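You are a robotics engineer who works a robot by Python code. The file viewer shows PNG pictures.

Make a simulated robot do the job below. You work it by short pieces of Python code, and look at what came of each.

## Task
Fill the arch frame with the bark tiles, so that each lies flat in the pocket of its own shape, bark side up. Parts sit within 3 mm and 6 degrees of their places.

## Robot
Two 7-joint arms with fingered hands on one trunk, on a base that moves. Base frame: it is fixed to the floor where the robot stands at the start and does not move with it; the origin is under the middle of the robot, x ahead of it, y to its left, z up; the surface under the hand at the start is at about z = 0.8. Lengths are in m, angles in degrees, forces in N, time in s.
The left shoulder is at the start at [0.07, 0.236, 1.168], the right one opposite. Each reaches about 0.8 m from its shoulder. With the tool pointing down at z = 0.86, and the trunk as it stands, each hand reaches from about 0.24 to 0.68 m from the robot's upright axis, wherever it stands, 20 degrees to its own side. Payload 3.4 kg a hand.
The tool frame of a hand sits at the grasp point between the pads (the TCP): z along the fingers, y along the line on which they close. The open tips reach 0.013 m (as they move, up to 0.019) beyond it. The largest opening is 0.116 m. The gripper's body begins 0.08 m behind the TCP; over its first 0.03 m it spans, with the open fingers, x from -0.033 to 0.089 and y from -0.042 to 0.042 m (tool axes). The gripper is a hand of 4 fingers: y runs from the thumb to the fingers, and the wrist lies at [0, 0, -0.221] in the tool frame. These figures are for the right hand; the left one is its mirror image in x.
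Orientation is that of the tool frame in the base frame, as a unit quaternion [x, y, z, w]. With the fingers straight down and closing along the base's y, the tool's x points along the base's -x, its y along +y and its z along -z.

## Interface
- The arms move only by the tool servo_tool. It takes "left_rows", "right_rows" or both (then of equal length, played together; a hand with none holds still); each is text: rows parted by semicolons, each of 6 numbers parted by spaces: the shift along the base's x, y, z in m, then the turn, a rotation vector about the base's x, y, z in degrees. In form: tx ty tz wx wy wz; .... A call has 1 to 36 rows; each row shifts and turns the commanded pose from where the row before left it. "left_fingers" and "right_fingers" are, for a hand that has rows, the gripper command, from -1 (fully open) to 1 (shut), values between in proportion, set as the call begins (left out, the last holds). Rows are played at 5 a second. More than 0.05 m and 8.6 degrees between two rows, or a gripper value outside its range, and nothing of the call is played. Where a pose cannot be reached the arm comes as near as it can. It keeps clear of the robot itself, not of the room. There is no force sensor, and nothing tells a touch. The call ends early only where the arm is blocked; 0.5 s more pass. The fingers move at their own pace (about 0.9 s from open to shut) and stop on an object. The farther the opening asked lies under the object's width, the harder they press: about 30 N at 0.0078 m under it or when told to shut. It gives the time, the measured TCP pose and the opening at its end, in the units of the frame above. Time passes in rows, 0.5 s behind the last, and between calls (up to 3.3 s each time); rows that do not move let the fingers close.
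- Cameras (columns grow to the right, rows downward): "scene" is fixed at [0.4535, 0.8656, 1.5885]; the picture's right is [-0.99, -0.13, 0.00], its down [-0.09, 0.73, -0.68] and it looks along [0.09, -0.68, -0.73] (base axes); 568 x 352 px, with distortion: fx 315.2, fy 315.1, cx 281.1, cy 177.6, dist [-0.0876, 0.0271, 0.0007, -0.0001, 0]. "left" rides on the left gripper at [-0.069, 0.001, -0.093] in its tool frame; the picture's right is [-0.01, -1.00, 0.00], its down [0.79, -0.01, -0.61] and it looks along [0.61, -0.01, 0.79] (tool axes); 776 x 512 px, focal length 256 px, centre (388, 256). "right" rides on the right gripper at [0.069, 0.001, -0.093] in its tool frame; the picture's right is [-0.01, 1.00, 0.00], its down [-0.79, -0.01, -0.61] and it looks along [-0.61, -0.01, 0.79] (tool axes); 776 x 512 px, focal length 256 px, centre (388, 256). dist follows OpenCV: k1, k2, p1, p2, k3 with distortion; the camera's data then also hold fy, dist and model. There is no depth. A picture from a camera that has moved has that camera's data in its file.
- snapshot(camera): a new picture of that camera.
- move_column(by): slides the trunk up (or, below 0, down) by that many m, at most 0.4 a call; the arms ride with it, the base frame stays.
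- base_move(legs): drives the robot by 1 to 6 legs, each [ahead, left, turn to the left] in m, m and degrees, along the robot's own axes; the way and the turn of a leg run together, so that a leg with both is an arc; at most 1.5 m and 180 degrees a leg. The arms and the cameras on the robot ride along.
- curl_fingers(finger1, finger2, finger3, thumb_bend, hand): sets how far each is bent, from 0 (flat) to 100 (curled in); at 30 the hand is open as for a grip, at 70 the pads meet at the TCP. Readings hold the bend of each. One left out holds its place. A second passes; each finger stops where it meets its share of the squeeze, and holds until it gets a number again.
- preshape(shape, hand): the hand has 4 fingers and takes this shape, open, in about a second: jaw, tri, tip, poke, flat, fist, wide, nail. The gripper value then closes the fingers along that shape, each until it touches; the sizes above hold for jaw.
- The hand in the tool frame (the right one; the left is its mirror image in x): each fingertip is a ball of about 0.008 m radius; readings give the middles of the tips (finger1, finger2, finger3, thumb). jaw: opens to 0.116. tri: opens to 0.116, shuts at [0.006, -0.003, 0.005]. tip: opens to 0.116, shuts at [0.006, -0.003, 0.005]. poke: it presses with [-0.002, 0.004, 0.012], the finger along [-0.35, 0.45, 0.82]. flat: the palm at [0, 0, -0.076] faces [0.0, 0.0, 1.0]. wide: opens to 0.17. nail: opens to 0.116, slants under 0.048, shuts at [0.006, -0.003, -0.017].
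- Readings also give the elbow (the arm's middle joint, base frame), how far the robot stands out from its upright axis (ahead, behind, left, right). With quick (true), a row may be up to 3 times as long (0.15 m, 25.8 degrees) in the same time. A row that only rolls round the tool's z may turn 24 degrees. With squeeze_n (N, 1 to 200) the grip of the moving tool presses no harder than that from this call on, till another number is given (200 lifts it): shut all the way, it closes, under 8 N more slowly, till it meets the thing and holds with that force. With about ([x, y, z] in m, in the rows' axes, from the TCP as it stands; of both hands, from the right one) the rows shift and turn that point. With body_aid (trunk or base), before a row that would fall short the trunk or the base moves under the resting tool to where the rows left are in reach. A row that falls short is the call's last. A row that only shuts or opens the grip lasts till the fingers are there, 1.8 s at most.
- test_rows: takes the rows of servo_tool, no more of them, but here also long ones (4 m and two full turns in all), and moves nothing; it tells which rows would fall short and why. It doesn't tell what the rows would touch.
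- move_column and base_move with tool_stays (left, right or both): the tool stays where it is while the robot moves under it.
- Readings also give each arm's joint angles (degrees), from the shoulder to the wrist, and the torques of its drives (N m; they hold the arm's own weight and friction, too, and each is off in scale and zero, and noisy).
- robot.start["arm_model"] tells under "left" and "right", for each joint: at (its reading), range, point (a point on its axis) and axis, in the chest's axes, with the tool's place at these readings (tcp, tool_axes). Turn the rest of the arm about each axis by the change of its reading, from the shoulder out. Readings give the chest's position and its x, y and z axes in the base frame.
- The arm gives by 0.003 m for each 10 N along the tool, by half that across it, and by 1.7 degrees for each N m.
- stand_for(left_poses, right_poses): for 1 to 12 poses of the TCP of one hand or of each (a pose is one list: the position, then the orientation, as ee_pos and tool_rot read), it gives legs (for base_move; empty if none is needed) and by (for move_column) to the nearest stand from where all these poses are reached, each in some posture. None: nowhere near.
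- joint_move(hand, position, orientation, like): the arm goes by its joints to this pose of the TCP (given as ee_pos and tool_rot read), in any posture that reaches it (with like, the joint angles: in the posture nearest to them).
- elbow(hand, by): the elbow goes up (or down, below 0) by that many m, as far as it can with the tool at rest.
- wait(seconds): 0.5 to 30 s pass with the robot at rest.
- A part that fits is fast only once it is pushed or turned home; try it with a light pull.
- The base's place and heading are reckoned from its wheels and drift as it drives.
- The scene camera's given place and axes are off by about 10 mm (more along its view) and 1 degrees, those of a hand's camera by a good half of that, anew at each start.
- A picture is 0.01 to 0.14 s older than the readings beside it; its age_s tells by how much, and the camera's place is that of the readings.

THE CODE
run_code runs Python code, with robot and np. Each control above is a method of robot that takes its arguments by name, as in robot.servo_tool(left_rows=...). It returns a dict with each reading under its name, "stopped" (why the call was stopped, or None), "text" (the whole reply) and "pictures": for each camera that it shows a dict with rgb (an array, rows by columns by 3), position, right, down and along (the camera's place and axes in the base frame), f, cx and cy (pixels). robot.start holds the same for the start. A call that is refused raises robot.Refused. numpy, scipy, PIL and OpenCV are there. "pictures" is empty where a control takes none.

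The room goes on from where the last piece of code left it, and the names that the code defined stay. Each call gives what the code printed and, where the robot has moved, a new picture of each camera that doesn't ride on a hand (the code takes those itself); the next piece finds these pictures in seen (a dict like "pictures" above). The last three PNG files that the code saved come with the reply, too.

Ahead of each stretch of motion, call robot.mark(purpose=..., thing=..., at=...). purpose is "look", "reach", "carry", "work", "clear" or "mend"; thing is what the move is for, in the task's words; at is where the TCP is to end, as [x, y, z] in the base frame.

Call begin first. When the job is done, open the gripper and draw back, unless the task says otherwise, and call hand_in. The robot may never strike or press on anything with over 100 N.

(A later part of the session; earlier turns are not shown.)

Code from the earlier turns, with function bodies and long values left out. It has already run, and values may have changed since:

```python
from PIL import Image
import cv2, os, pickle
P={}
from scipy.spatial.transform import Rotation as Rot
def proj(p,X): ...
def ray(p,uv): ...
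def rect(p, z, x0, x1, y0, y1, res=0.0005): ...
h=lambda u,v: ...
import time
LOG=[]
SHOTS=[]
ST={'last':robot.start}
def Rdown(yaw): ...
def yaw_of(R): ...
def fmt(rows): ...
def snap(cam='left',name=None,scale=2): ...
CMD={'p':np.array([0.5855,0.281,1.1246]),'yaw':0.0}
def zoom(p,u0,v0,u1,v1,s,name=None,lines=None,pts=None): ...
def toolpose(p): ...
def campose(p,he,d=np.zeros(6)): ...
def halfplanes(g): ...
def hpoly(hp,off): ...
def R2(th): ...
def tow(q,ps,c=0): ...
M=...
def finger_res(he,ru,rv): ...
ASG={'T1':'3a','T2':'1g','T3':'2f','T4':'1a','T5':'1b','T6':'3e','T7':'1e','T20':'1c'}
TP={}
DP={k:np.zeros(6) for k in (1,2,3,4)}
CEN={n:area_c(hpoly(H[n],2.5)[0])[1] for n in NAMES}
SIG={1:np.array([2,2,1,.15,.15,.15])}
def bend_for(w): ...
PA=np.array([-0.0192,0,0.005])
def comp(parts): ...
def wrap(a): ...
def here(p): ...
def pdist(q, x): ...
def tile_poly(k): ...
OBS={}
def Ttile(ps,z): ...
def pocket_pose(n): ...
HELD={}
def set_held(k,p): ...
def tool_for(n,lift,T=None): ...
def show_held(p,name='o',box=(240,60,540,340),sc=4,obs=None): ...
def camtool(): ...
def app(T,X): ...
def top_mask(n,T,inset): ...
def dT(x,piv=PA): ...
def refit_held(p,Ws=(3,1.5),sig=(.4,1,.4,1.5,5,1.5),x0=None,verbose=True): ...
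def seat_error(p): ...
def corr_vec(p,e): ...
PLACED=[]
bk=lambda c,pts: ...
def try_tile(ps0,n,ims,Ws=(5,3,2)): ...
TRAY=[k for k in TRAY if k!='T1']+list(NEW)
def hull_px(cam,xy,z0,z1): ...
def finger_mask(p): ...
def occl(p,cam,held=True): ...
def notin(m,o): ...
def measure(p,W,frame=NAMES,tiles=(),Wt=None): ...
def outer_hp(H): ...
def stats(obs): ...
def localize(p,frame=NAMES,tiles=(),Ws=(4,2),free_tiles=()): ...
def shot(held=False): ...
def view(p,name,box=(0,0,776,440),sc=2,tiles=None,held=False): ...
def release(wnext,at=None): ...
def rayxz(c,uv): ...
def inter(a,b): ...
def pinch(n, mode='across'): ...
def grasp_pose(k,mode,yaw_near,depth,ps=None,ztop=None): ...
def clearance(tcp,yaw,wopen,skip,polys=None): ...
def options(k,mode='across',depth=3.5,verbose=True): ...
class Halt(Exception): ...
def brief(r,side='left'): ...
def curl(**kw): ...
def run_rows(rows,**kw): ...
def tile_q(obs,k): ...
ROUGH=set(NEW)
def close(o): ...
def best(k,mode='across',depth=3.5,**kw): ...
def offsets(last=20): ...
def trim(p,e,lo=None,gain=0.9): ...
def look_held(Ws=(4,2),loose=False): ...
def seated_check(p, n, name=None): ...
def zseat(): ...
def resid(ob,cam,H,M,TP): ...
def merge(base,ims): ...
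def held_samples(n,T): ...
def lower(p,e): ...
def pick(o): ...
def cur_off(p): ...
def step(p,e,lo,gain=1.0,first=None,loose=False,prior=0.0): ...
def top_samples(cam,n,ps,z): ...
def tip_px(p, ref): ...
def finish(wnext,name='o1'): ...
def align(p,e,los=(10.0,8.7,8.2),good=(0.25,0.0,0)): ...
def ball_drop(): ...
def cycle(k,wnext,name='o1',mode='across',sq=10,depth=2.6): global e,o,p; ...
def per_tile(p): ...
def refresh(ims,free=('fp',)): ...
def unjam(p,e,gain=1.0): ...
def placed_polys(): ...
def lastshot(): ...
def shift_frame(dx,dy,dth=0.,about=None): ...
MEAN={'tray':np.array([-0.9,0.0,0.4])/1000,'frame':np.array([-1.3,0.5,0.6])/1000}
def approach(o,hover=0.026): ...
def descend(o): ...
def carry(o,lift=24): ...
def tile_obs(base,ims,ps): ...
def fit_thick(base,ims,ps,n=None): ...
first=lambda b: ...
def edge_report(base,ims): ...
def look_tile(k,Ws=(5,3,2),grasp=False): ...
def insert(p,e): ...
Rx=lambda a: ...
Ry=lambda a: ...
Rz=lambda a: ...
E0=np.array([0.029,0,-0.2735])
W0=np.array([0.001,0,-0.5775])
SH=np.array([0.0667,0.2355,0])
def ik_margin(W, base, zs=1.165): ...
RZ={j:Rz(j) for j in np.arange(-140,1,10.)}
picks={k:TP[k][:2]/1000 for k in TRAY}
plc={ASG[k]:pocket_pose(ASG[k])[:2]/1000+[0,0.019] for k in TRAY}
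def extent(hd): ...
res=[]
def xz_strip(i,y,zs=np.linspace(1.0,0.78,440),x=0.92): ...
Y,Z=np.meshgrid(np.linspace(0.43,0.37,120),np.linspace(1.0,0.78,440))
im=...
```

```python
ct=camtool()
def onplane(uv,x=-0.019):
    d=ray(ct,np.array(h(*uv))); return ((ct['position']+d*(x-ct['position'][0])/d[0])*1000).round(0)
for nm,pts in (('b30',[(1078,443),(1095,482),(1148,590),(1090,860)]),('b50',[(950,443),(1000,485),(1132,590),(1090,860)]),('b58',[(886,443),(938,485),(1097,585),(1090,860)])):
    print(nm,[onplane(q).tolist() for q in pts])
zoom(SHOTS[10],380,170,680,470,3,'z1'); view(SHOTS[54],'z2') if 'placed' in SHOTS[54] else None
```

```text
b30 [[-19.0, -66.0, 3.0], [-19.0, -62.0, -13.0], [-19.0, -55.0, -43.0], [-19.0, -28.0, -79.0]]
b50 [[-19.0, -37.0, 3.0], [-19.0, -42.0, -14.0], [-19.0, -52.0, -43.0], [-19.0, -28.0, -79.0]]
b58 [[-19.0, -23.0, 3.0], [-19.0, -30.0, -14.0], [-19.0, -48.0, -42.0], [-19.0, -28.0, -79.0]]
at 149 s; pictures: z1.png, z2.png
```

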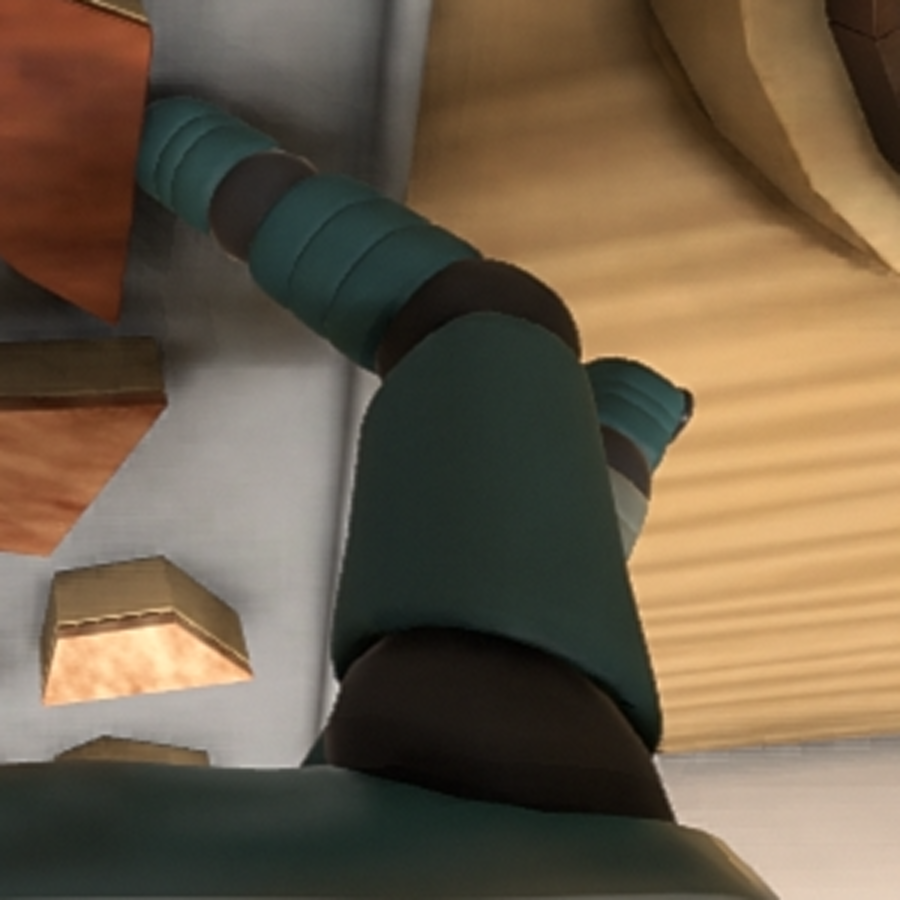

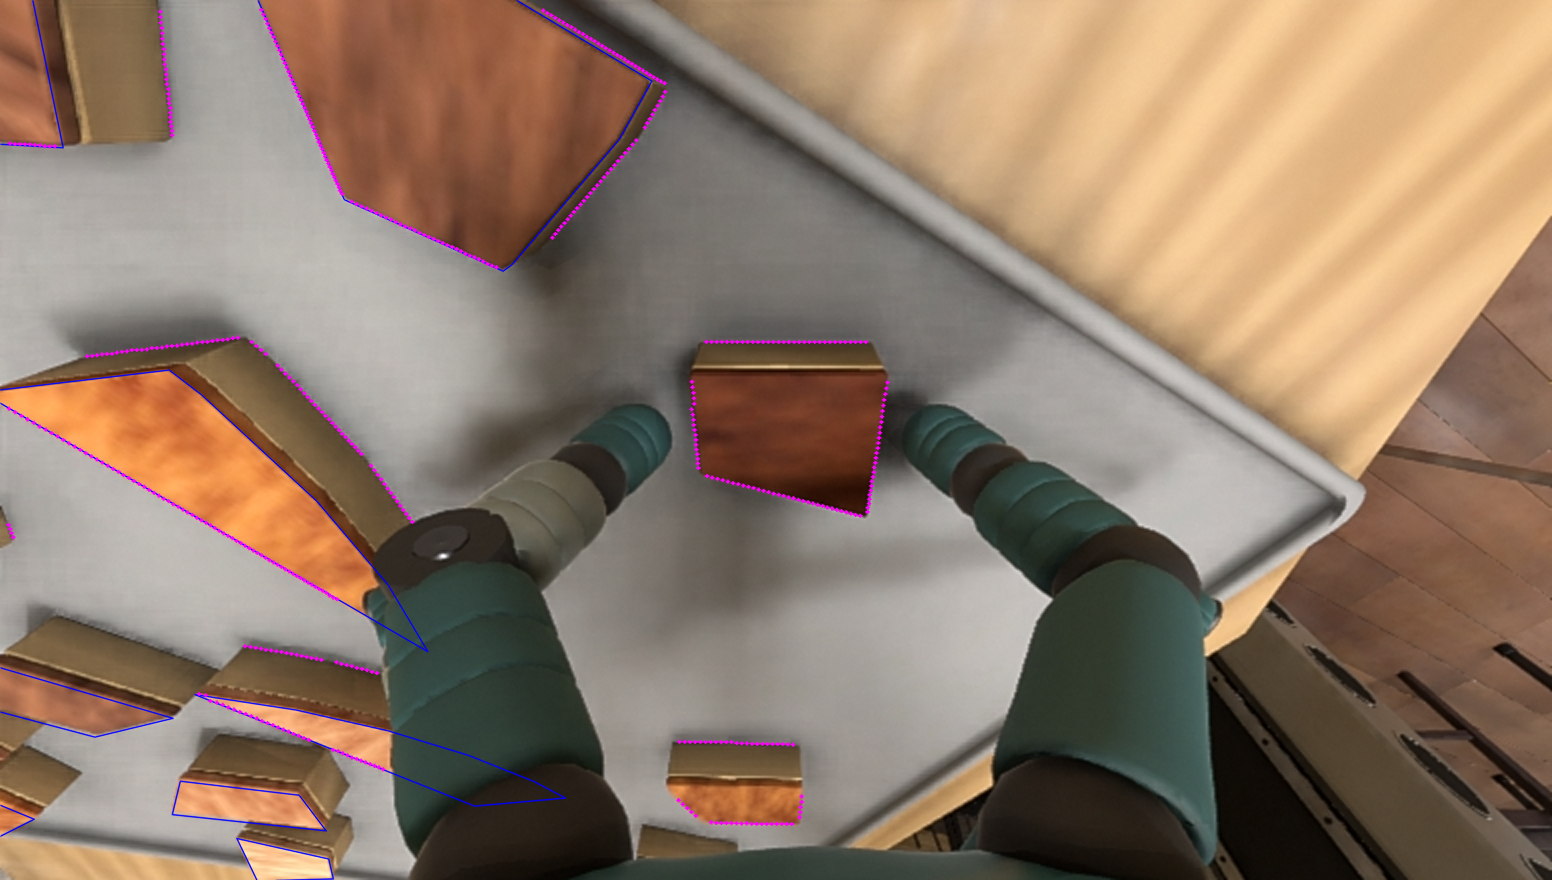

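```python
CMD['tilt']=0.0
def Rtool(yaw,tilt=0.): return Rdown(yaw)*Rot.from_euler('y',tilt,degrees=True)
def real_rows(rows,yaw=None,tilt=None):
    yaw=CMD['yaw'] if yaw is None else yaw; tilt=CMD['tilt'] if tilt is None else tilt; out=[]
    for r_ in rows:
        R0=Rtool(yaw,tilt); yaw+=r_[5]; tilt+=r_[4]; out.append(np.r_[r_[:3],np.degrees((Rtool(yaw,tilt)*R0.inv()).as_rotvec())])
    return out
def hand_spheres(bends):
    S_=[]
    for (x,sg),b in zip(((-19,1),(19,1),(19,-1),(-19,-1)),bends):
        ty=np.interp(b,[0,12,30,70],[94,83,66,8]); tz=np.interp(b,[0,12,30,70],[-11,-4,5,5]); py=np.interp(b,[0,30,50,58,70],[62,55,52,48,42]); pz=np.interp(b,[0,30,70],[-50,-43,-41])
        for f_,r_ in ((0,8),(.35,9),(.7,10),(1,11.5)): S_.append([x,sg*(ty+(py-ty)*f_),tz+(pz-tz)*f_,r_])
        S_+=[[x,sg*(py+28)/2,(pz-79)/2,12],[x,sg*28,-79,13]]
    S_+=[[sx*21,sy*30,z,13] for sx in (1,-1) for sy in (1,-1) for z in (-90,-115)]+[[0,0,z,46] for z in (-150,-190,-221)]+[[-72,0,-100,24]]
    return np.array(S_,float)/1000
WALL=[(0.915,0.7,0.872),(0.909,0.872,0.888),(0.896,0.888,0.93),(0.94,0.93,2)]
def wall_clear(t,R,bends):
    S_=hand_spheres(bends); X=t+R.apply(S_[:,:3]); d=1
    for x,z0,z1 in WALL:
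        dx=x-X[:,0]; dz=np.maximum(0,np.maximum(z0-X[:,2],X[:,2]-z1)); dd=np.where(dx>0,np.hypot(dx,dz),np.where(dz>0,dz,dx))-S_[:,3]; d=min(d,dd.min())
    return d*1000
PIN={}
_pinch=pinch
def pinch(n,mode='across'):
    g,al,w=_pinch(n,mode)
    if mode=='across' and n in PIN: g=np.array([PIN[n],g[1]])
    return g,al,w
def grasp_pose(k,mode,yaw_near,depth,ps=None,ztop=None,tilt=0.):
    n=ASG[k]; ps=TP[k] if ps is None else ps; g,al,w=pinch(n,mode); yaw=al-180+ps[2]; yaw+=180*np.round((yaw_near-yaw)/180)
    tips=np.array(ST['last']['left_fingertips']); pa=PA.copy(); pa[1]=np.clip((tips[0,1]+tips[3,1])/2,-0.0015,0.0015)*0.5
    G=tow(g[None],ps,CEN[n])[0]; return np.r_[G,((M['tz'][0] if ztop is None else ztop)-depth)/1000]-Rtool(yaw,tilt).apply(pa),yaw,w
PIN.update({'1d':-7.,'2d':17.,'3d':46.,'1f':83.})
PLAN={'T11':('across',-183,15),'T12':('along',-190,10),'T10':('across',-188,15),'T9':('across',-93,0),'T15':('across',-195,0),'T18':('across',-172,0),'T19':('across',-86,0),'T8':('along',-88,0),'T14':('across',-200,0),'T13':('across',-217,0),'T17':('across',-235,25),'T16':('across',-240,25)}
WP={}
for k,(mode,yn,tl) in PLAN.items():
    tg,yg,w=grasp_pose(k,mode,yn,2.6,tilt=tl); n=ASG[k]; yp=yg-wrap(TP[k][2]-M['fp'][2]); tp,yp,_=grasp_pose(k,mode,yp,2.6,pocket_pose(n),zseat(),tl)
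    b=bend_for(w+11); bends=[b,0,66 if k in('T16','T17') else 0,b]
    print(k,n,mode,'w',round(w,1),'pick',tg.round(3),round(yg),'place',tp.round(3),round(yp),'wall',[round(wall_clear(tg+[0,0,z],Rtool(yg,tl),bends)) for z in (0,0.013,0.026,0.04,0.06)])
    WP[k]=tg+Rtool(yg,tl).apply([0,0,-0.221]); WP[n]=tp+Rtool(yp,tl).apply([0,0,-0.221])
res=[]
for hd in (-5,-10,-15,-20,-25,-30):
    bx=0.435-extent(hd)
    for by in np.arange(-0.16,0.0,0.02):
        ms={k:min(ik_margin(v+[0,0,z],(bx,by,hd))[0] for z in (0,0.06 if k[0]=='T' else 0.04)) for k,v in WP.items()}
        ks=sorted(ms,key=ms.get); res.append((round(ms[ks[0]],1),hd,round(bx,3),round(by,3),[(k,round(ms[k])) for k in ks[:5]]))
for r_ in sorted(res,reverse=True)[:8]: print(r_)
```

```text
T11 2d across w 37.5 pick [ 0.843 -0.099  0.832] -184 place [0.547 0.4   0.851] -270 wall [33, 30, 27, 24, 24]
T12 3c along w 50.7 pick [ 0.834 -0.036  0.831] -172 place [0.604 0.441 0.849] -166 wall [32, 30, 27, 25, 24]
T10 1d across w 41.5 pick [ 0.852 -0.169  0.832] -188 place [0.503 0.458 0.851] -90 wall [19, 16, 12, 8, 8]
T9 3b across w 33.5 pick [ 0.761 -0.154  0.827] -93 place [0.587 0.471 0.846] -270 wall [52, 47, 39, 34, 33]
T15 3d across w 33.5 pick [0.806 0.034 0.827] -196 place [0.587 0.408 0.846] -90 wall [45, 44, 42, 40, 39]
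T18 2c across w 37.5 pick [0.758 0.105 0.827] -172 place [0.547 0.481 0.846] -90 wall [99, 99, 99, 98, 98]
T19 2b across w 37.5 pick [0.725 0.192 0.827] -86 place [0.547 0.535 0.846] -90 wall [85, 79, 74, 71, 71]
T8 2a along w 44.3 pick [ 0.691 -0.172  0.827] -88 place [0.567 0.566 0.846] -180 wall [114, 109, 106, 104, 103]
T14 4a across w 34.6 pick [0.694 0.021 0.827] -200 place [0.623 0.49  0.846] -82 wall [152, 149, 146, 145, 145]
T13 4b across w 31.2 pick [ 0.738 -0.103  0.827] -217 place [0.627 0.404 0.846] -97 wall [91, 85, 81, 79, 78]
T17 1f across w 41.5 pick [0.856 0.145 0.835] -235 place [0.504 0.367 0.853] -90 wall [-3, -7, -7, -7, -1]
T16 2e across w 37.5 pick [0.856 0.073 0.835] -240 place [0.548 0.381 0.853] -90 wall [-4, -9, -9, -9, -3]
(np.float64(10.2), -20, np.float64(0.171), np.float64(-0.12), [('1f', 10), ('1d', 12), ('2a', 14), ('T10', 17), ('2e', 20)])
(np.float64(9.1), -15, np.float64(0.177), np.float64(-0.12), [('T10', 9), ('1f', 10), ('2a', 16), ('1d', 18), ('2e', 20)])
(np.float64(7.2), -20, np.float64(0.171), np.float64(-0.1), [('1f', 7), ('1d', 11), ('T10', 13), ('2e', 17), ('2a', 21)])
(np.float64(6.4), -25, np.float64(0.166), np.float64(-0.1), [('1f', 6), ('1d', 7), ('2e', 14), ('2d', 17), ('3c', 18)])
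(np.float64(6.3), -15, np.float64(0.177), np.float64(-0.14), [('2a', 6), ('1f', 13), ('T10', 14), ('1d', 19), ('T17', 22)])
(np.float64(5.0), -10, np.float64(0.185), np.float64(-0.14), [('T10', 5), ('2a', 9), ('1f', 14), ('T17', 19), ('T16', 22)])
(np.float64(4.4), -20, np.float64(0.171), np.float64(-0.08), [('1f', 4), ('T10', 7), ('1d', 10), ('2e', 14), ('2d', 20)])
(np.float64(4.4), -25, np.float64(0.166), np.float64(-0.08), [('1f', 4), ('1d', 6), ('2e', 14), ('2d', 15), ('T10', 16)])
at 149 s; pictures: none, as the robot has not moved
```

```python
def go_rows(rows,fingers=None,**kw):
    r=robot.servo_tool(left_rows=fmt(real_rows(rows)),**kw); ST['last']=r
    s=np.sum(rows,0); CMD['p']=CMD['p']+s[:3]; CMD['yaw']+=s[5]; CMD['tilt']+=s[4]
    LOG.append((CMD['p'].copy(),CMD['yaw'],r)); brief(r)
    if r['stopped']: print(r['text'])
    return r
def path_clear(rows,bends=None):
    bends=bends or ST['last']['left_bend']; c=np.cumsum(rows,0)
    return min(wall_clear(CMD['p']+q[:3],Rtool(CMD['yaw']+q[5],CMD['tilt']+q[4]),bends) for q in c)
def run_rows(rows,wall=4,**kw):
    tr=robot.test_rows(left_rows=fmt(real_rows(rows)))['text']
    if not tr.startswith('every row'): raise Halt(tr)
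    wc=path_clear(rows)
    if wc<wall: raise Halt(f'wall {wc}')
    r=go_rows(rows,**kw)
    if r['stopped']: raise Halt('stopped')
    return r
robot.mark(purpose='clear',thing='bark tile',at=list(map(float,CMD['p']+[0,0,0.055])))
run_rows(comp([(0,4,[0,0,0.055,0,0,0])]))
b0=np.array(ST['last']['robot x, y, heading'])
robot.mark(purpose='reach',thing='far bark tiles',at=[0.67,0.036,0.90])
r=robot.base_move(legs=[[0.042,-0.116,-20.0]]); ST['last']=r; brief(r); print(r['robot x, y, heading'],r['chest position'],r['stopped'])
b=bend_for(49); r=curl(finger1=b,thumb_bend=b); b1=np.array(r['robot x, y, heading']); print(b1,r['chest position'])
dth=b1[2]-b0[2]; CMD['p'][:2]=R2(dth)@(CMD['p'][:2]-b0[:2])+b1[:2]; CMD['yaw']+=dth; print(CMD)
p=shot(); DP[p['id']]=np.zeros(6); view(p,'o1')
```

```text
t 150.2  pos [0.5668 0.3178 0.9031] yaw -164.9 q [ 78  75 -85 115  85 -86 -35] elbow z 1.1509 A [ 38.7   5.1 -38.3   5.3]
 t 152.1  pos [0.6703 0.0356 0.903 ] yaw 175.0 q [ 78  75 -85 115  85 -86 -34] elbow z 1.152 A [ 38.7   5.1 -38.3   5.3]
[0.1646, -0.1192, -19.9] [0.1678, -0.119, 1.1693] None
 t 153.0  pos [0.6699 0.0369 0.9033] yaw 175.0 q [ 78  75 -85 115  85 -86 -34] elbow z 1.152 A [ 33.5   4.6 -32.8   4.9]
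[  0.1646  -0.1192 -19.9   ] [0.1683, -0.1193, 1.1684]
{'p': array([0.66427658, 0.0356495 , 0.9013953 ]), 'yaw': np.float64(-184.76147328619078), 'tilt': np.float64(0.0)}
at 153 s; pictures: scene, o1.png
```

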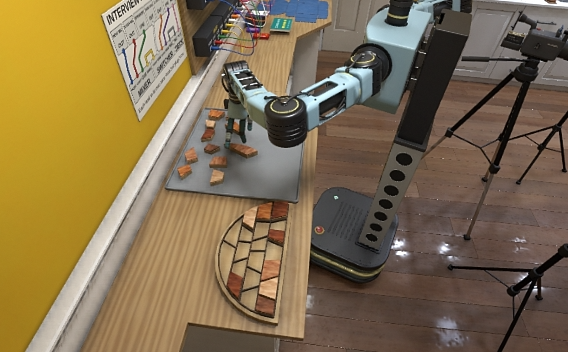

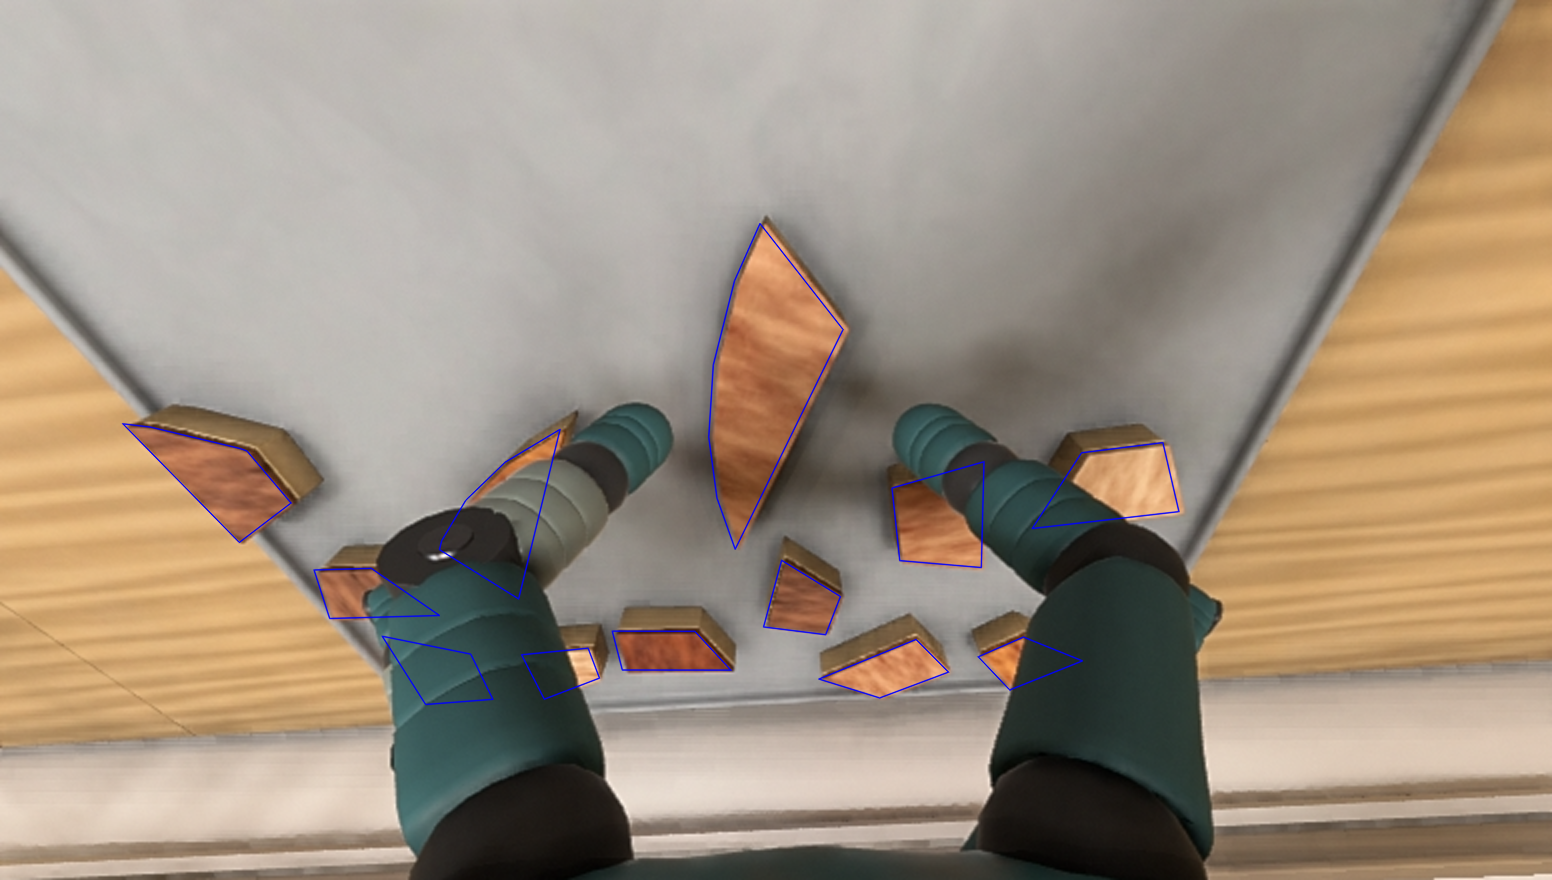

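```python
p=lastshot(); pid=p['id']; SIG[pid]=np.array([2,2,1,.15,.15,.3])
good=['T8','T15','T16','T17','T18','T19','T12','T11','T9']
obs=localize(p,frame=[],tiles=good,Ws=(4,3,2),free_tiles=['T12','T11','T9','T16']); OBS[pid]=obs
for k in good: print(k,tile_q(obs,k),TP[k].round(1))
for k,ns in (('T12',[('3c',354.5),('2e',355)]),('T16',[('2e',210),('3c',210),('2f',35)]),('T8',[('2a',91.5),('2b',271)]),('T19',[('2b',3.6),('2a',184)])):
    print(k,[(n,)+tuple(np.round(try_tile(np.r_[TP[k][:2],th],n,(pid,),Ws=(4,2))[:2],2)) for n,th in ns])
cam=campose(p,M['he'],DP[pid]); bx=(0.59,0.77,-0.01,0.08); res_=0.00015
im=rect(cam,M['tz'][0]/1000,*bx,res_); ps=try_tile(TP['T14'],'4a',(pid,),Ws=(5,3,2))[2]; print(ps); TP['T14']=ps
q=tile_poly('T14')/1000; cv2.polylines(im,[np.round(np.c_[(bx[3]-q[:,1])/res_,(bx[1]-q[:,0])/res_]*16).astype(np.int32)],True,(0,0,255),1,cv2.LINE_AA,4)
Image.fromarray(im).save('z1.png'); edge_report('T14',[pid]); print(hpoly(halfplanes(M['g'])['4a'],2.27))
```

```text
im 77  t:246/0.23/0.04 dpose [-0.67 -0.8  -1.69 -0.22 -0.25 -0.1 ]
T8 (35, 0.2731969568557165, 4) [ 692.9 -194.6   91.5]
T15 (28, 0.5826137120928413, 4) [785.6  39.1 254.5]
T16 (45, 0.2563768815105743, 4) [846.1  86.8 210.9]
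T17 (0, 9.0, 0) [845.2 162.7 214.9]
T18 (16, 0.530771184593565, 2) [736.8 103.1 278.1]
T19 (31, 0.4123737916297265, 3) [727.1 170.3   3.7]
T12 (45, 0.14209285659957577, 4) [817.8 -37.7 355.2]
T11 (7, 0.05950898799871176, 3) [ 831.1 -100.1   84.1]
T9 (12, 0.5097189138449593, 2) [ 762.1 -171.8  176.7]
T12 [('3c', np.float64(0.14), np.float64(45.0)), ('2e', np.float64(0.66), np.float64(25.0))]
T16 [('2e', np.float64(0.26), np.float64(41.0)), ('3c', np.float64(0.6), np.float64(26.0)), ('2f', np.float64(0.29), np.float64(39.0))]
T8 [('2a', np.float64(0.27), np.float64(31.0)), ('2b', np.float64(0.31), np.float64(27.0))]
T19 [('2b', np.float64(0.29), np.float64(30.0)), ('2a', np.float64(0.14), np.float64(18.0))]
[673.08183049  29.50502117 242.53155146]
T14 [673.08  29.51 242.53]
   (0, 'top') [(77, -0.01)]
   (3, 'bot') [(77, -0.0)]
   (12, 'bot') [(77, -0.83)]
   (13, 'bot') [(77, 0.02)]
   (14, 'top') [(77, 0.06)]
   (15, 'top') [(77, 0.01)]
   (16, 'top') [(77, -0.04)]
(array([[-107.95389836,  128.27252299],
       [  -0.44154786,  128.27252299],
       [  18.21145604,  166.08611553],
       [  -0.        ,  167.67941148],
       [ -29.11479975,  165.13219657],
       [ -57.34496103,  157.56794765],
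       [ -83.8327247 ,  145.2165006 ],
       [-107.77327344,  128.4531479 ]]), array([ 0,  3, 12, 13, 14, 15, 16, 17]))
at 153 s; pictures: z1.png
```

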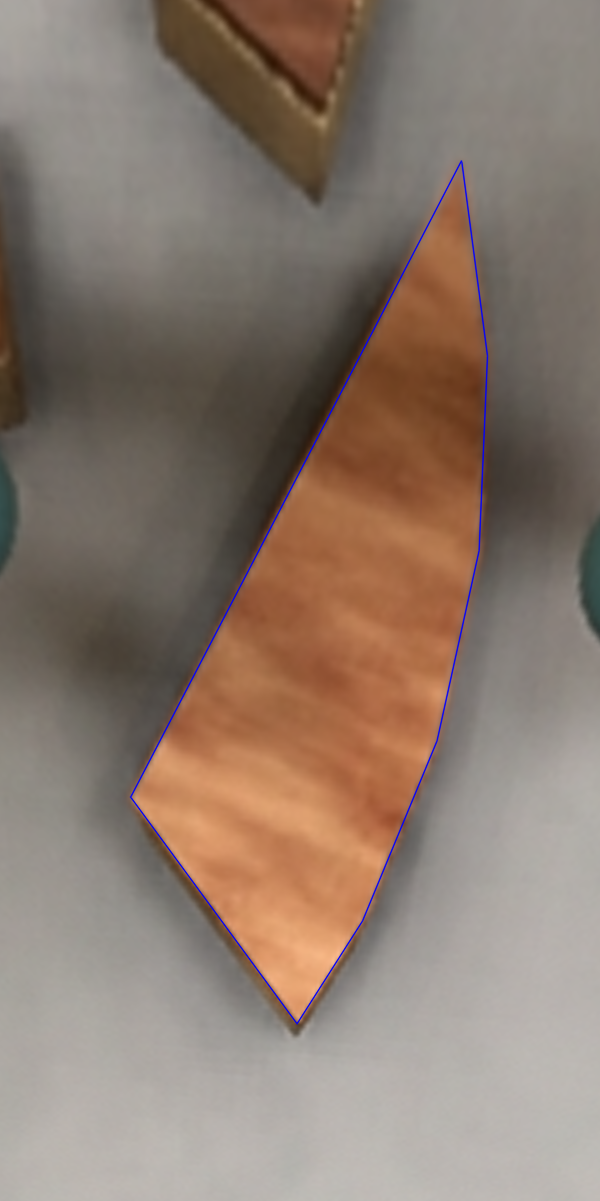

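```python
import scipy.sparse as sp, scipy.sparse.linalg as spl
def fast_ba(obs,free,iters=4,fs=0.4,sig0=0.6):
    ims=sorted({o['im'] for o in obs}); tiles=sorted({o['k'] for o in obs if 'k' in o})
    gi={}; n=0
    for k in free: gi[k]=n; n+=len(M[k])
    ii={i:n+6*j for j,i in enumerate(ims)}; n+=6*len(ims); ti={k:n+3*j for j,k in enumerate(tiles)}; n+=3*len(tiles)
    cnt=[len(o['lab']) for o in obs]; rim=np.repeat([ii[o['im']] for o in obs],cnt); rti=np.repeat([ti.get(o.get('k'),-1) for o in obs],cnt); N=len(rim); ar=np.arange(N)
    def R(m,D,T,H=None):
        H=H or halfplanes(m['g']); cams={i:campose(SHOTS[i],m['he'],D[i]) for i in ims}
        return np.concatenate([resid(o,cams[o['im']],H,m,T) for o in obs])
    g00=M['g'].copy()
    def prior(m):
        out=[]
        if 'he' in free: out+=[finger_res(m['he'],7.7,8.0)/0.3,m['he']/[6,6,6,.7,.7,.7,.3,.6,.6]]
        if 'g' in free: out+=[(m['g']-g00)/1]
        if 'fz' in free: out+=[[m['fz'][3]/0.2]]
        if 'tz' in free: out+=[[m['tz'][4]/0.2]]
        if 'sz' in free: out+=[m['sz']/0.3]
        return np.concatenate(out+[[0]])
    for it in range(iters):
        H=halfplanes(M['g']); r0=R(M,DP,TP,H); p0=prior(M); I=[];J=[];V=[]; Pj=np.zeros((len(p0),n)); eps=1e-4
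        for k in free:
            for j in range(len(M[k])):
                m=dict(M); m[k]=M[k].copy(); m[k][j]+=eps; d=(R(m,DP,TP,None if k=='g' else H)-r0)/eps; nz=np.nonzero(d)[0]
                I.append(nz);J.append(np.full(len(nz),gi[k]+j));V.append(d[nz]); Pj[:,gi[k]+j]=(prior(m)-p0)/eps
        for j in range(6):
            d=(R(M,{i:DP[i]+eps*np.eye(6)[j] for i in ims},TP,H)-r0)/eps; I.append(ar);J.append(rim+j);V.append(d)
        for j in range(3):
            d=(R(M,DP,{k:TP[k]+eps*np.eye(3)[j] for k in tiles},H)-r0)/eps; s=rti>=0; I.append(ar[s]);J.append(rti[s]+j);V.append(d[s])
        A=sp.csr_matrix((np.concatenate(V),(np.concatenate(I),np.concatenate(J))),shape=(N,n)); w=1/(1+(r0/fs)**2)/sig0**2
        Hn=(A.T@sp.diags(w)@A).toarray()+Pj.T@Pj+np.eye(n)*1e-3; b=A.T@(w*r0)+Pj.T@p0
        for i in ims:
            s=SIG.get(i,np.array([.4,.4,.4,.06,.06,.06])); a=np.arange(ii[i],ii[i]+6); Hn[a,a]+=1/s**2; b[a]+=DP[i]/s**2
        dx=-np.linalg.solve(Hn,b)
        for k in free: M[k]=M[k]+dx[gi[k]:gi[k]+len(M[k])]
        for i in ims: DP[i]=DP[i]+dx[ii[i]:ii[i]+6]
        for k in tiles: TP[k]=TP[k]+dx[ti[k]:ti[k]+3]
    r0=R(M,DP,TP)
    for o_,r_ in zip(obs,np.split(r0,np.cumsum(cnt)[:-1])): o_['r']=r_
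    print(stats(obs)); return ims
taken={'T1':10,'T4':17,'T5':26,'T20':35,'T6':46,'T7':55,'T2':62,'T3':71}
for b in taken:
    TP['U'+b]=TP[first(b)].copy(); ASG['U'+b]=ASG[b]
TP['UT2']=TP[first('T2')].copy()
def tray_state(i):
    ks=[k for k in TRAY]
    for b,t in taken.items():
        if i<t: ks.append('T1o' if (b=='T1' and i<6) else 'T2o' if (b=='T2' and i<9) else 'U'+b)
    return ks
trayims=[2,3,4,6,9,15,16,24,25,33,34,44,45,53,54,60,61,69,70,77]; frameims=[11,14,18,23,27,32,36,43,47,52,56,59,63,67,72,76]
Mold={k:v.copy() for k,v in M.items()}
t0=time.time()
for W in (2.5,1.8):
    allobs=[]
    for i in trayims+frameims:
        keep=list(PLACED); PLACED[:]=SHOTS[i].get('placed',[])
        try: allobs+=measure(SHOTS[i],W,tiles=tray_state(i) if (i in trayims or i==72) else [])
        finally: PLACED[:]=keep
    ims=fast_ba(allobs,['he','g','fp','fz','tz','sz'],iters=3)
for k in ('he','fp','fz','tz','sz'): print(k,M[k].round(2),(M[k]-Mold[k]).round(2))
D=np.array([DP[i] for i in ims]); print(np.c_[ims,D].round(2)); print(D.std(0),time.time()-t0)
```

```text
f:12126/0.12/0.01 o:2055/0.14/0.01 s:2741/0.23/0.07 t:10659/0.20/0.01
 f:12070/0.12/0.00 o:2048/0.15/0.01 s:2738/0.22/0.06 t:10832/0.20/0.01
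he [-7.57  3.17 -4.47  0.62  0.15  0.13 -0.23 -0.2  -0.05] [-0.01  0.13  0.1   0.01  0.05 -0.03 -0.13  0.02  0.07]
fp [480.63 434.25   0.1 ] [ 0.3   0.06 -0.  ]
fz [831.05   7.12   1.52   0.16] [-0.11  0.03 -0.02 -0.03]
tz [824.98  19.49   2.26   2.23  -0.06] [-0.06  0.14 -0.01 -0.19 -0.08]
sz [-0.22  0.04] [-0.24 -0.11]
[[ 2.    0.11 -0.59 -0.28 -0.03 -0.04 -0.04]
 [ 3.    0.74  0.5  -0.15  0.    0.01  0.01]
 [ 4.    0.95  0.39 -0.17  0.04  0.07  0.02]
 [ 6.    0.   -0.06 -0.9   0.03  0.07 -0.02]
 [ 9.    0.33 -0.08 -0.38 -0.06  0.01 -0.08]
 [11.    0.15 -0.27 -0.29 -0.04 -0.05  0.02]
 [14.   -0.4   0.34 -0.52 -0.02 -0.02  0.04]
 [15.   -0.48  0.24  0.17 -0.04  0.    0.03]
 [16.    0.11 -0.73 -0.04 -0.14 -0.02  0.03]
 [18.   -0.39  0.11  0.51 -0.05 -0.06 -0.01]
 [23.    0.1  -0.5   0.04  0.01 -0.07  0.02]
 [24.   -0.1  -0.04 -0.1  -0.05  0.07  0.03]
 [25.    0.14  0.03 -0.79 -0.02  0.06  0.09]
 [27.   -0.28 -0.04  0.52  0.02 -0.07  0.06]
 [32.    0.35 -0.45 -0.36 -0.   -0.03 -0.04]
 [33.    0.26 -1.1  -0.54  0.04  0.01  0.01]
 [34.   -0.76  0.73  0.86  0.03 -0.   -0.02]
 [36.   -0.22  0.24 -0.7  -0.02 -0.03  0.04]
 [43.   -0.24  0.45  0.39 -0.03 -0.02  0.01]
 [44.   -0.53 -0.4   0.4   0.02  0.1  -0.01]
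 [45.    0.42  0.15  0.1  -0.01  0.07  0.03]
 [47.   -0.21 -0.17  0.41  0.01  0.03 -0.04]
 [52.    1.24 -0.37  0.02  0.08  0.   -0.06]
 [53.    0.09  0.25 -0.51  0.08  0.01 -0.03]
 [54.    0.13  0.78  0.27  0.04  0.08  0.04]
 [56.   -0.12 -0.02  0.66  0.08 -0.09 -0.04]
 [59.    0.53 -0.13 -0.59 -0.04 -0.03 -0.04]
 [60.    0.32  0.37 -0.04 -0.03 -0.05 -0.01]
 [61.   -0.61 -0.36  0.44  0.01  0.07 -0.01]
 [63.   -0.52 -0.14  0.48  0.04  0.01 -0.02]
 [67.    0.16  1.32 -0.08  0.02 -0.   -0.01]
 [69.   -0.13 -0.34 -0.15  0.13  0.07 -0.06]
 [70.   -0.36 -0.21  0.93  0.    0.14  0.03]
 [72.   -1.05  0.05  0.05  0.02  0.08 -0.02]
 [76.    0.26  0.1   0.48  0.07  0.04  0.05]
 [77.    0.14 -1.13 -0.87  0.06 -0.08 -0.01]]
[0.45870641 0.48535525 0.47691449 0.04941447 0.05613073 0.03656062] 30.20955467224121
at 153 s; pictures: none, as the robot has not moved
```

```python
TOBS=[o_ for o_ in allobs if o_['kind']=='t' or (o_['im'] in (2,3,4,6,9) and o_['kind']=='f')]
class Sig(dict):
    def get(self,i,d=None): return dict.get(self,i,np.array([.5,.5,.5,.055,.055,.045]) if i<77 else np.array([.7,.7,.55,.07,.07,.08]))
SIG=Sig(SIG)
WO={'v':np.array([0.1,-0.9,-0.3])/1000}
def shot(held=False):
    p=snap('left'); p['placed']=list(PLACED); t,R=toolpose(p); p['T']=(t+WO['v'],R); DP[p['id']]=np.zeros(6)
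    if held: p['heldT']=HELD['T'].copy(); p['heldn']=HELD['n']
    return p
CMD['p']=here(SHOTS[77])[0]-np.array([-0.6,0,1.0])/1000; CMD['yaw']=yaw_of(here(SHOTS[77])[1])-360
import io,contextlib
def quiet(f,*a,**k):
    with contextlib.redirect_stdout(io.StringIO()): return f(*a,**k)
def look_tile(k,Ws=(5,3,2),moved=False):
    p=shot(); old=TP[k].copy(); near=[t for t in TRAY if np.linalg.norm(TP[t][:2]-old[:2])<300]
    saved={t:TP[t].copy() for t in near}
    obs=quiet(localize,p,frame=[],tiles=near,Ws=Ws,free_tiles=[k]+[t for t in near if t in ROUGH]); d=TP[k]-old
    q=tile_q(obs,k)
    if q[0]<40 or q[2]<3: print(q); view(p,'o'); raise Halt('tile not found well')
    if moved or (k not in ROUGH and (np.linalg.norm(d[:2])>2 or abs(d[2])>1.5)):
        kk=k+'_%d'%len(TP); TP[kk]=old; ASG[kk]=ASG[k]
        for o_ in TOBS:
            if o_.get('k')==k: o_['k']=kk
    TOBS.extend(obs); quiet(fast_ba,TOBS,[],iters=2); p['obs']=obs; q=tile_q(obs,k)
    print('  im',p['id'],stats(obs),'dpose',DP[p['id']].round(2),k,ASG[k],'moved',(TP[k]-old).round(2),'fit',q[0],round(q[1],2),q[2])
    if q[1]>0.45: view(p,'o'); raise Halt('tile fits badly')
    return p
def clearance(tcp,yaw,wopen,skip,polys=None,tilt=0.):
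    R=Rtool(yaw,tilt); A=[[-0.0192,s*(wopen/2+8+e)/1000,0.005] for s in (1,-1) for e in (0,4)]; XA=(tcp+R.apply(A))*1000
    polys=polys if polys is not None else {k:tile_poly(k) for k in TRAY if k!=skip}
    ca=min([(pdist(q,XA[:,:2]).min()-8,k) for k,q in polys.items()] or [(99,'')])
    return round(float(ca[0]),1),ca[1]
def plan(k,mode,yn,tilt,depth=2.6,sq=10,**kw):
    n=ASG[k]; tg,yg,w=grasp_pose(k,mode,yn,depth,tilt=tilt); tp,yp,_=grasp_pose(k,mode,yg-wrap(TP[k][2]-M['fp'][2]),depth,pocket_pose(n),zseat(),tilt)
    if 'yp' in kw: yp=yp+360*round((kw.pop('yp')-yp)/360)
    o=dict(k=k,mode=mode,yg=yg,yp=yp,w=w,tilt=tilt,depth=depth,sq=sq,**kw); wo=ST['last']['left_grip_width']*1000
    pts=[(CMD['p']+[0,0,0.035],CMD['yaw'],CMD['tilt']),(np.r_[tg[:2],0.885],yg,tilt),(tg,yg,tilt),(tg+[0,0,0.06],yg,tilt),(np.r_[tp[:2],tg[2]+0.06],yp,tilt),(tp,yp,tilt)]
    prev=(CMD['p'],CMD['yaw'],CMD['tilt']); rows=[]
    for q in pts:
        m=1+int(abs(q[1]-prev[1])//40); rows+=[np.r_[(q[0]-prev[0])/m,0,(q[2]-prev[2])/m,(q[1]-prev[1])/m]]*m; prev=q
    txt=robot.test_rows(left_rows=fmt(real_rows(rows)))['text'].split('\n')[0]
    cp=clearance(tp,yp,w+3,None,placed_polys(),tilt)
    print('plan',k,n,mode,'pick',tg.round(3),round(yg),'place',tp.round(3),round(yp),'w',round(w,1),'open',round(wo,1),'tray clear',clearance(tg,yg,wo,k,None,tilt),'frame clear',cp,txt[:200])
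    o['ok']=txt.startswith('every row'); return o
def carry_rows(d,dy,up,dt=0,nup=4,ndown=4):
    L=np.linalg.norm(d[:2]); n=max(4,int(np.ceil(max(L/0.046,np.hypot(dy,dt)/8.4)*1.25)))
    while True:
        s=max(nup-2,0) if up>0.005 else 0
        parts=[(s,n,[d[0],d[1],0,0,dt,dy]),(0,nup,[0,0,up,0,0,0]),(max(s+n-(ndown-3),0),ndown,[0,0,d[2]-up,0,0,0])]
        rows=comp(parts); a=np.array(rows)
        if np.linalg.norm(a[:,:3],axis=1).max()<0.0495 and np.hypot(a[:,4],a[:,5]).max()<8.5: return rows
        n+=1
def gp(o): return grasp_pose(o['k'],o['mode'],o['yg'],o['depth'],tilt=o['tilt'])
def approach(o,hover=0.026,up=0.042):
    if not o['ok']: raise Halt('plan fails')
    tg,yg,w=gp(o); robot.mark(purpose='reach',thing='bark tile',at=list(map(float,tg)))
    run_rows(carry_rows(tg+[0,0,hover]+o.get('back',0)-MEAN['tray']-CMD['p'],yg-CMD['yaw'],up,o['tilt']-CMD['tilt']),squeeze_n=o['sq'])
    return look_tile(o['k'])
def descend(o):
    k=o['k']; tg,yg,w=gp(o); t,R=here(lastshot()); d=tg-t; dy=wrap(yg-yaw_of(R))
    d=d+0.5*(t-CMD['p']-MEAN['tray']); ROUGH.discard(k)
    if np.linalg.norm(d[:2]+np.zeros(2)+(o['back'][:2] if 'back' in o else 0))>0.008: raise Halt('far off')
    cl=clearance(tg,yg,ST['last']['left_grip_width']*1000,k,None,o['tilt'])
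    if cl[0]<1.5: raise Halt(f'clearance {cl}')
    run_rows(comp([(0,2,[d[0],d[1],0,0,0,dy]),(0,4,[0,0,d[2],0,0,0])]))
    p=look_tile(k,Ws=(4,2)); tg,yg,w=gp(o); t,R=here(p); e=Rdown(yg).inv().apply(tg-t)*1000
    print('  grasp error (tool axes)',e.round(2),round(wrap(yg-yaw_of(R)),2),'off',((t-CMD['p'])*1000).round(2)); o['e']=e
    if abs(e[0])>2.6 or abs(e[1])>3 or e[2]<-o.get('zlow',2.0) or o['depth']-e[2]<o.get('dmin',0.3): raise Halt('grasp off')
    return p
def tips_in_tile(): return app(np.linalg.inv(HELD['T']),np.array(ST['last']['left_fingertips']))*1000
def ball_drop(): return tips_in_tile()[[0,3],2].min()+M['tz'][1]-8
def close(o):
    k=o['k']; b=bend_for(o['w']-9); curl(finger1=b,thumb_bend=b)
    p=look_tile(k,Ws=(7,4,2),moved=True); set_held(k,p); TRAY.remove(k); p['heldT']=HELD['T'].copy(); p['heldn']=HELD['n']; p['grasp']=True
    tp=np.array(ST['last']['left_fingertips']); print('  squeeze',round(o['w']-((tp[0,1]-tp[3,1])*1000-16),2),'tips over top',tips_in_tile()[:,2].round(1))
    return p
def carry(o,lift=24):
    n=HELD['n']; tt,Rt=tool_for(n,lift); yp=o['yp']+wrap(yaw_of(Rt)-o['yp'])
    robot.mark(purpose='carry',thing='bark tile to its pocket',at=list(map(float,tool_for(n,1)[0])))
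    run_rows(carry_rows(tt-MEAN['frame']-CMD['p'],yp-CMD['yaw'],0.06))
    p,e=look_held(Ws=(6,4,2)); OBS[p['id']]=p['obs']
    if HELD['q']['ncc']<0.55 or HELD['q']['n']<50: show_held(p); raise Halt('in-hand fit poor')
    return p,e
o=plan('T11','across',-183,15,yp=-270); 
o2=plan('T11','across',-183,15,yp=90)
```

```text
plan T11 2d across pick [ 0.844 -0.099  0.832] -185 place [0.548 0.4   0.85 ] -270 w 37.4 open 51.3 tray clear (-11.5, 'T12') frame clear (10.7, '1e') left hand would fall short: row 7, 8 (row 7: joint 7 at its end (1 is at the shoulder); short by 0.078 m and 11.0 degrees; another posture of the arm reaches the last pose; with body_aid the robot loo
plan T11 2d across pick [ 0.844 -0.099  0.832] -185 place [0.548 0.4   0.85 ] 90 w 37.4 open 51.3 tray clear (-11.5, 'T12') frame clear (10.7, '1e') every row is in reach
at 153 s; pictures: scene
```

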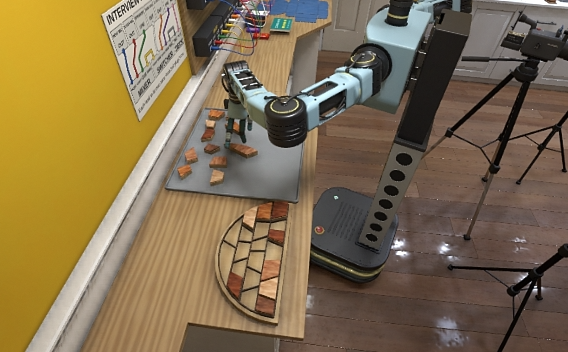

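```python
PIN.pop('1d'); PIN.pop('2d')
robot.mark(purpose='reach',thing='bark tile',at=[0.815,-0.02,0.827])
b=bend_for(45); r=curl(finger1=b,thumb_bend=b,finger2=100); print(r['left_fingertips'],r['left_bend'])
o=plan('T12','across',-95,0)
tg,yg,w=gp(o)
for b2 in (0,30,50,70): print(b2,[round(wall_clear(tg+[0,0,z],Rtool(yg,0),[b,b2,0,b])) for z in (0,0.026,0.06)])
```

```text
t 154.4  pos [0.6699 0.0369 0.9033] yaw 175.0 q [ 78  75 -85 115  85 -86 -34] elbow z 1.152 A [ 31.3   4.1 -33.1   5.1]
[[-0.0185, 0.0313, 0.0041], [0.0182, 0.0733, 0.0018], [0.0192, -0.0949, -0.014], [-0.0191, -0.0331, 0.0051]] [54.0, 23.0, 0.0, 54.0]
plan T12 3c across pick [ 0.821 -0.017  0.827] -94 place [0.588 0.458 0.846] -90 w 33.4 open 48.1 tray clear (35.0, 'T11') frame clear (36.4, '1c') every row is in reach
0 [-9, -9, -28]
30 [14, 7, 2]
50 [17, 10, 10]
70 [22, 16, 16]
at 154 s; pictures: scene
```

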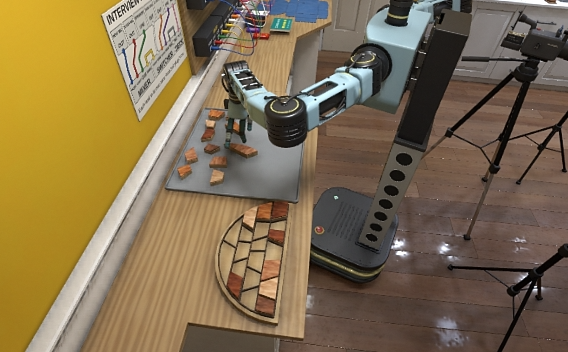

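```python
ST['last']['left_bend']=[54,50,0,54]
p=approach(o,up=0.0); print(ST['last']['left_fingertips'],ST['last']['left_bend']); view(p,'o1')
```

```text
t 158.3  pos [ 0.8221 -0.0139  0.8545] yaw -94.8 q [ 76  43 -82  63  81 -83  36] elbow z 1.1163 A [ 31.3   4.1 -33.1   5.1]
  im 78  t:560/0.19/0.03 dpose [-1.17 -0.37 -0.32  0.02 -0.12 -0.02] T12 3c moved [ 0.02 -0.08 -0.2 ] fit 97 0.35 4
[[-0.0185, 0.0313, 0.0041], [0.0193, -0.0042, 0.003], [0.0192, -0.0949, -0.014], [-0.0191, -0.0331, 0.0051]] [54.0, 75.0, 0.0, 54.0]
at 158 s; pictures: scene, o1.png
```

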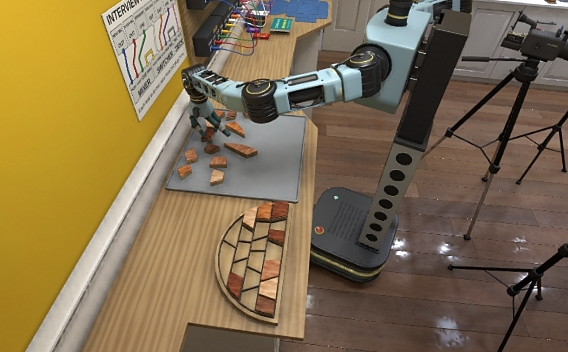

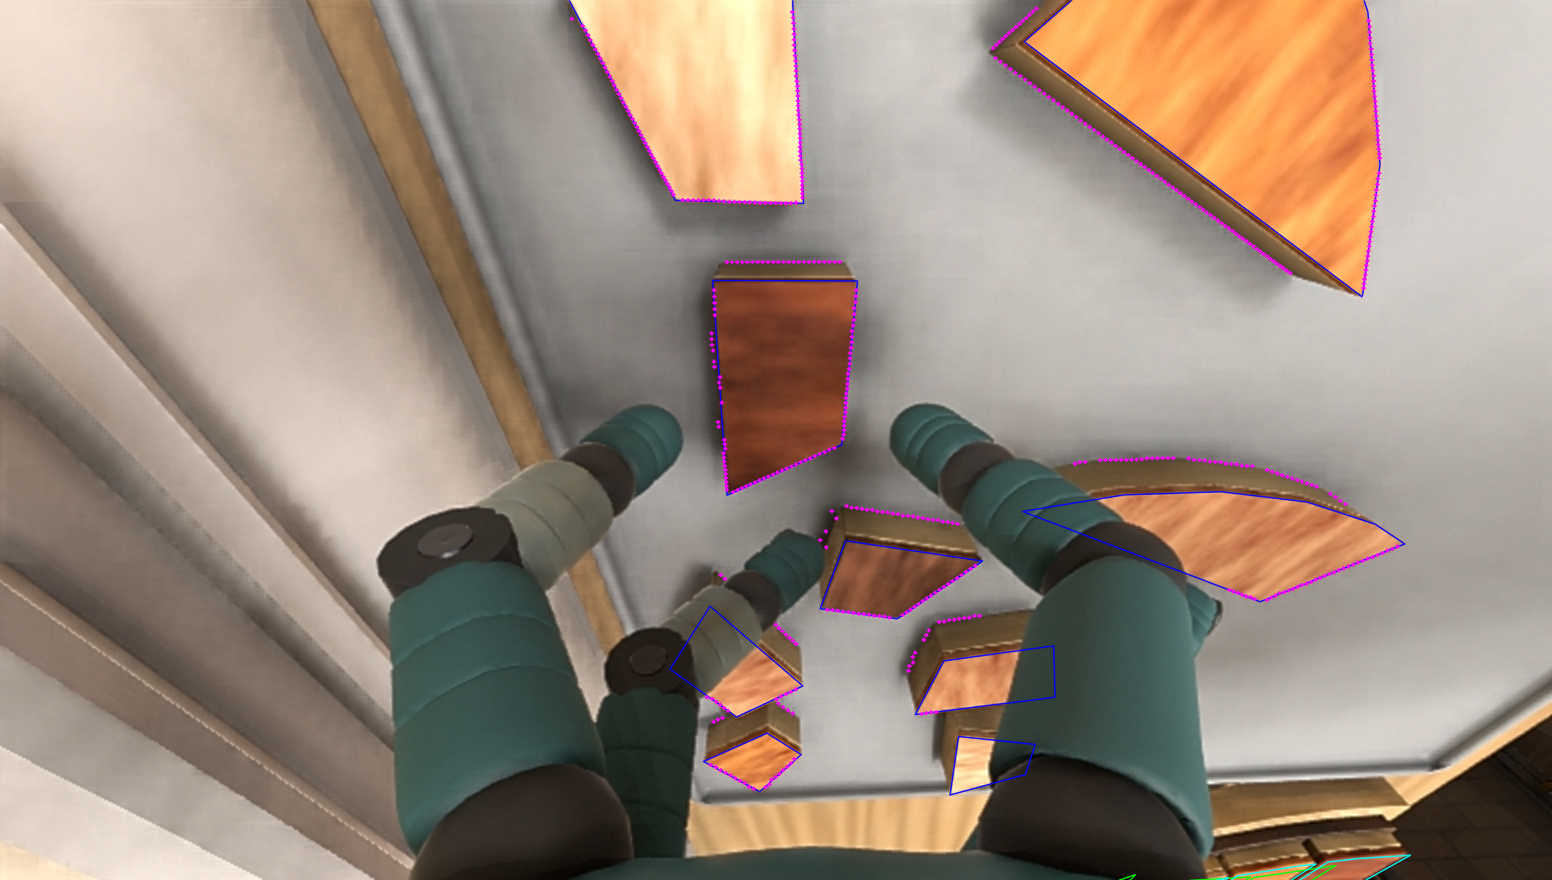

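```python
r=robot.wait(seconds=2.0); ST['last']=r; brief(r); print(r['left_fingertips'],r['left_bend']); p=look_tile('T12'); view(p,'o1')
```

```text
t 160.3  pos [ 0.8221 -0.0139  0.8547] yaw -94.8 q [ 76  43 -82  63  81 -83  36] elbow z 1.1163 A [ 31.3   4.1 -33.1   5.1]
[[-0.0185, 0.0313, 0.0041], [0.0193, -0.01, -0.0017], [0.0192, -0.0949, -0.014], [-0.0191, -0.0331, 0.0051]] [54.0, 79.0, 0.0, 54.0]
  im 79  t:551/0.19/0.03 dpose [-1.19 -0.32 -0.34  0.01 -0.14 -0.01] T12 3c moved [ 0.06  0.04 -0.02] fit 92 0.35 4
at 160 s; pictures: scene, o1.png
```

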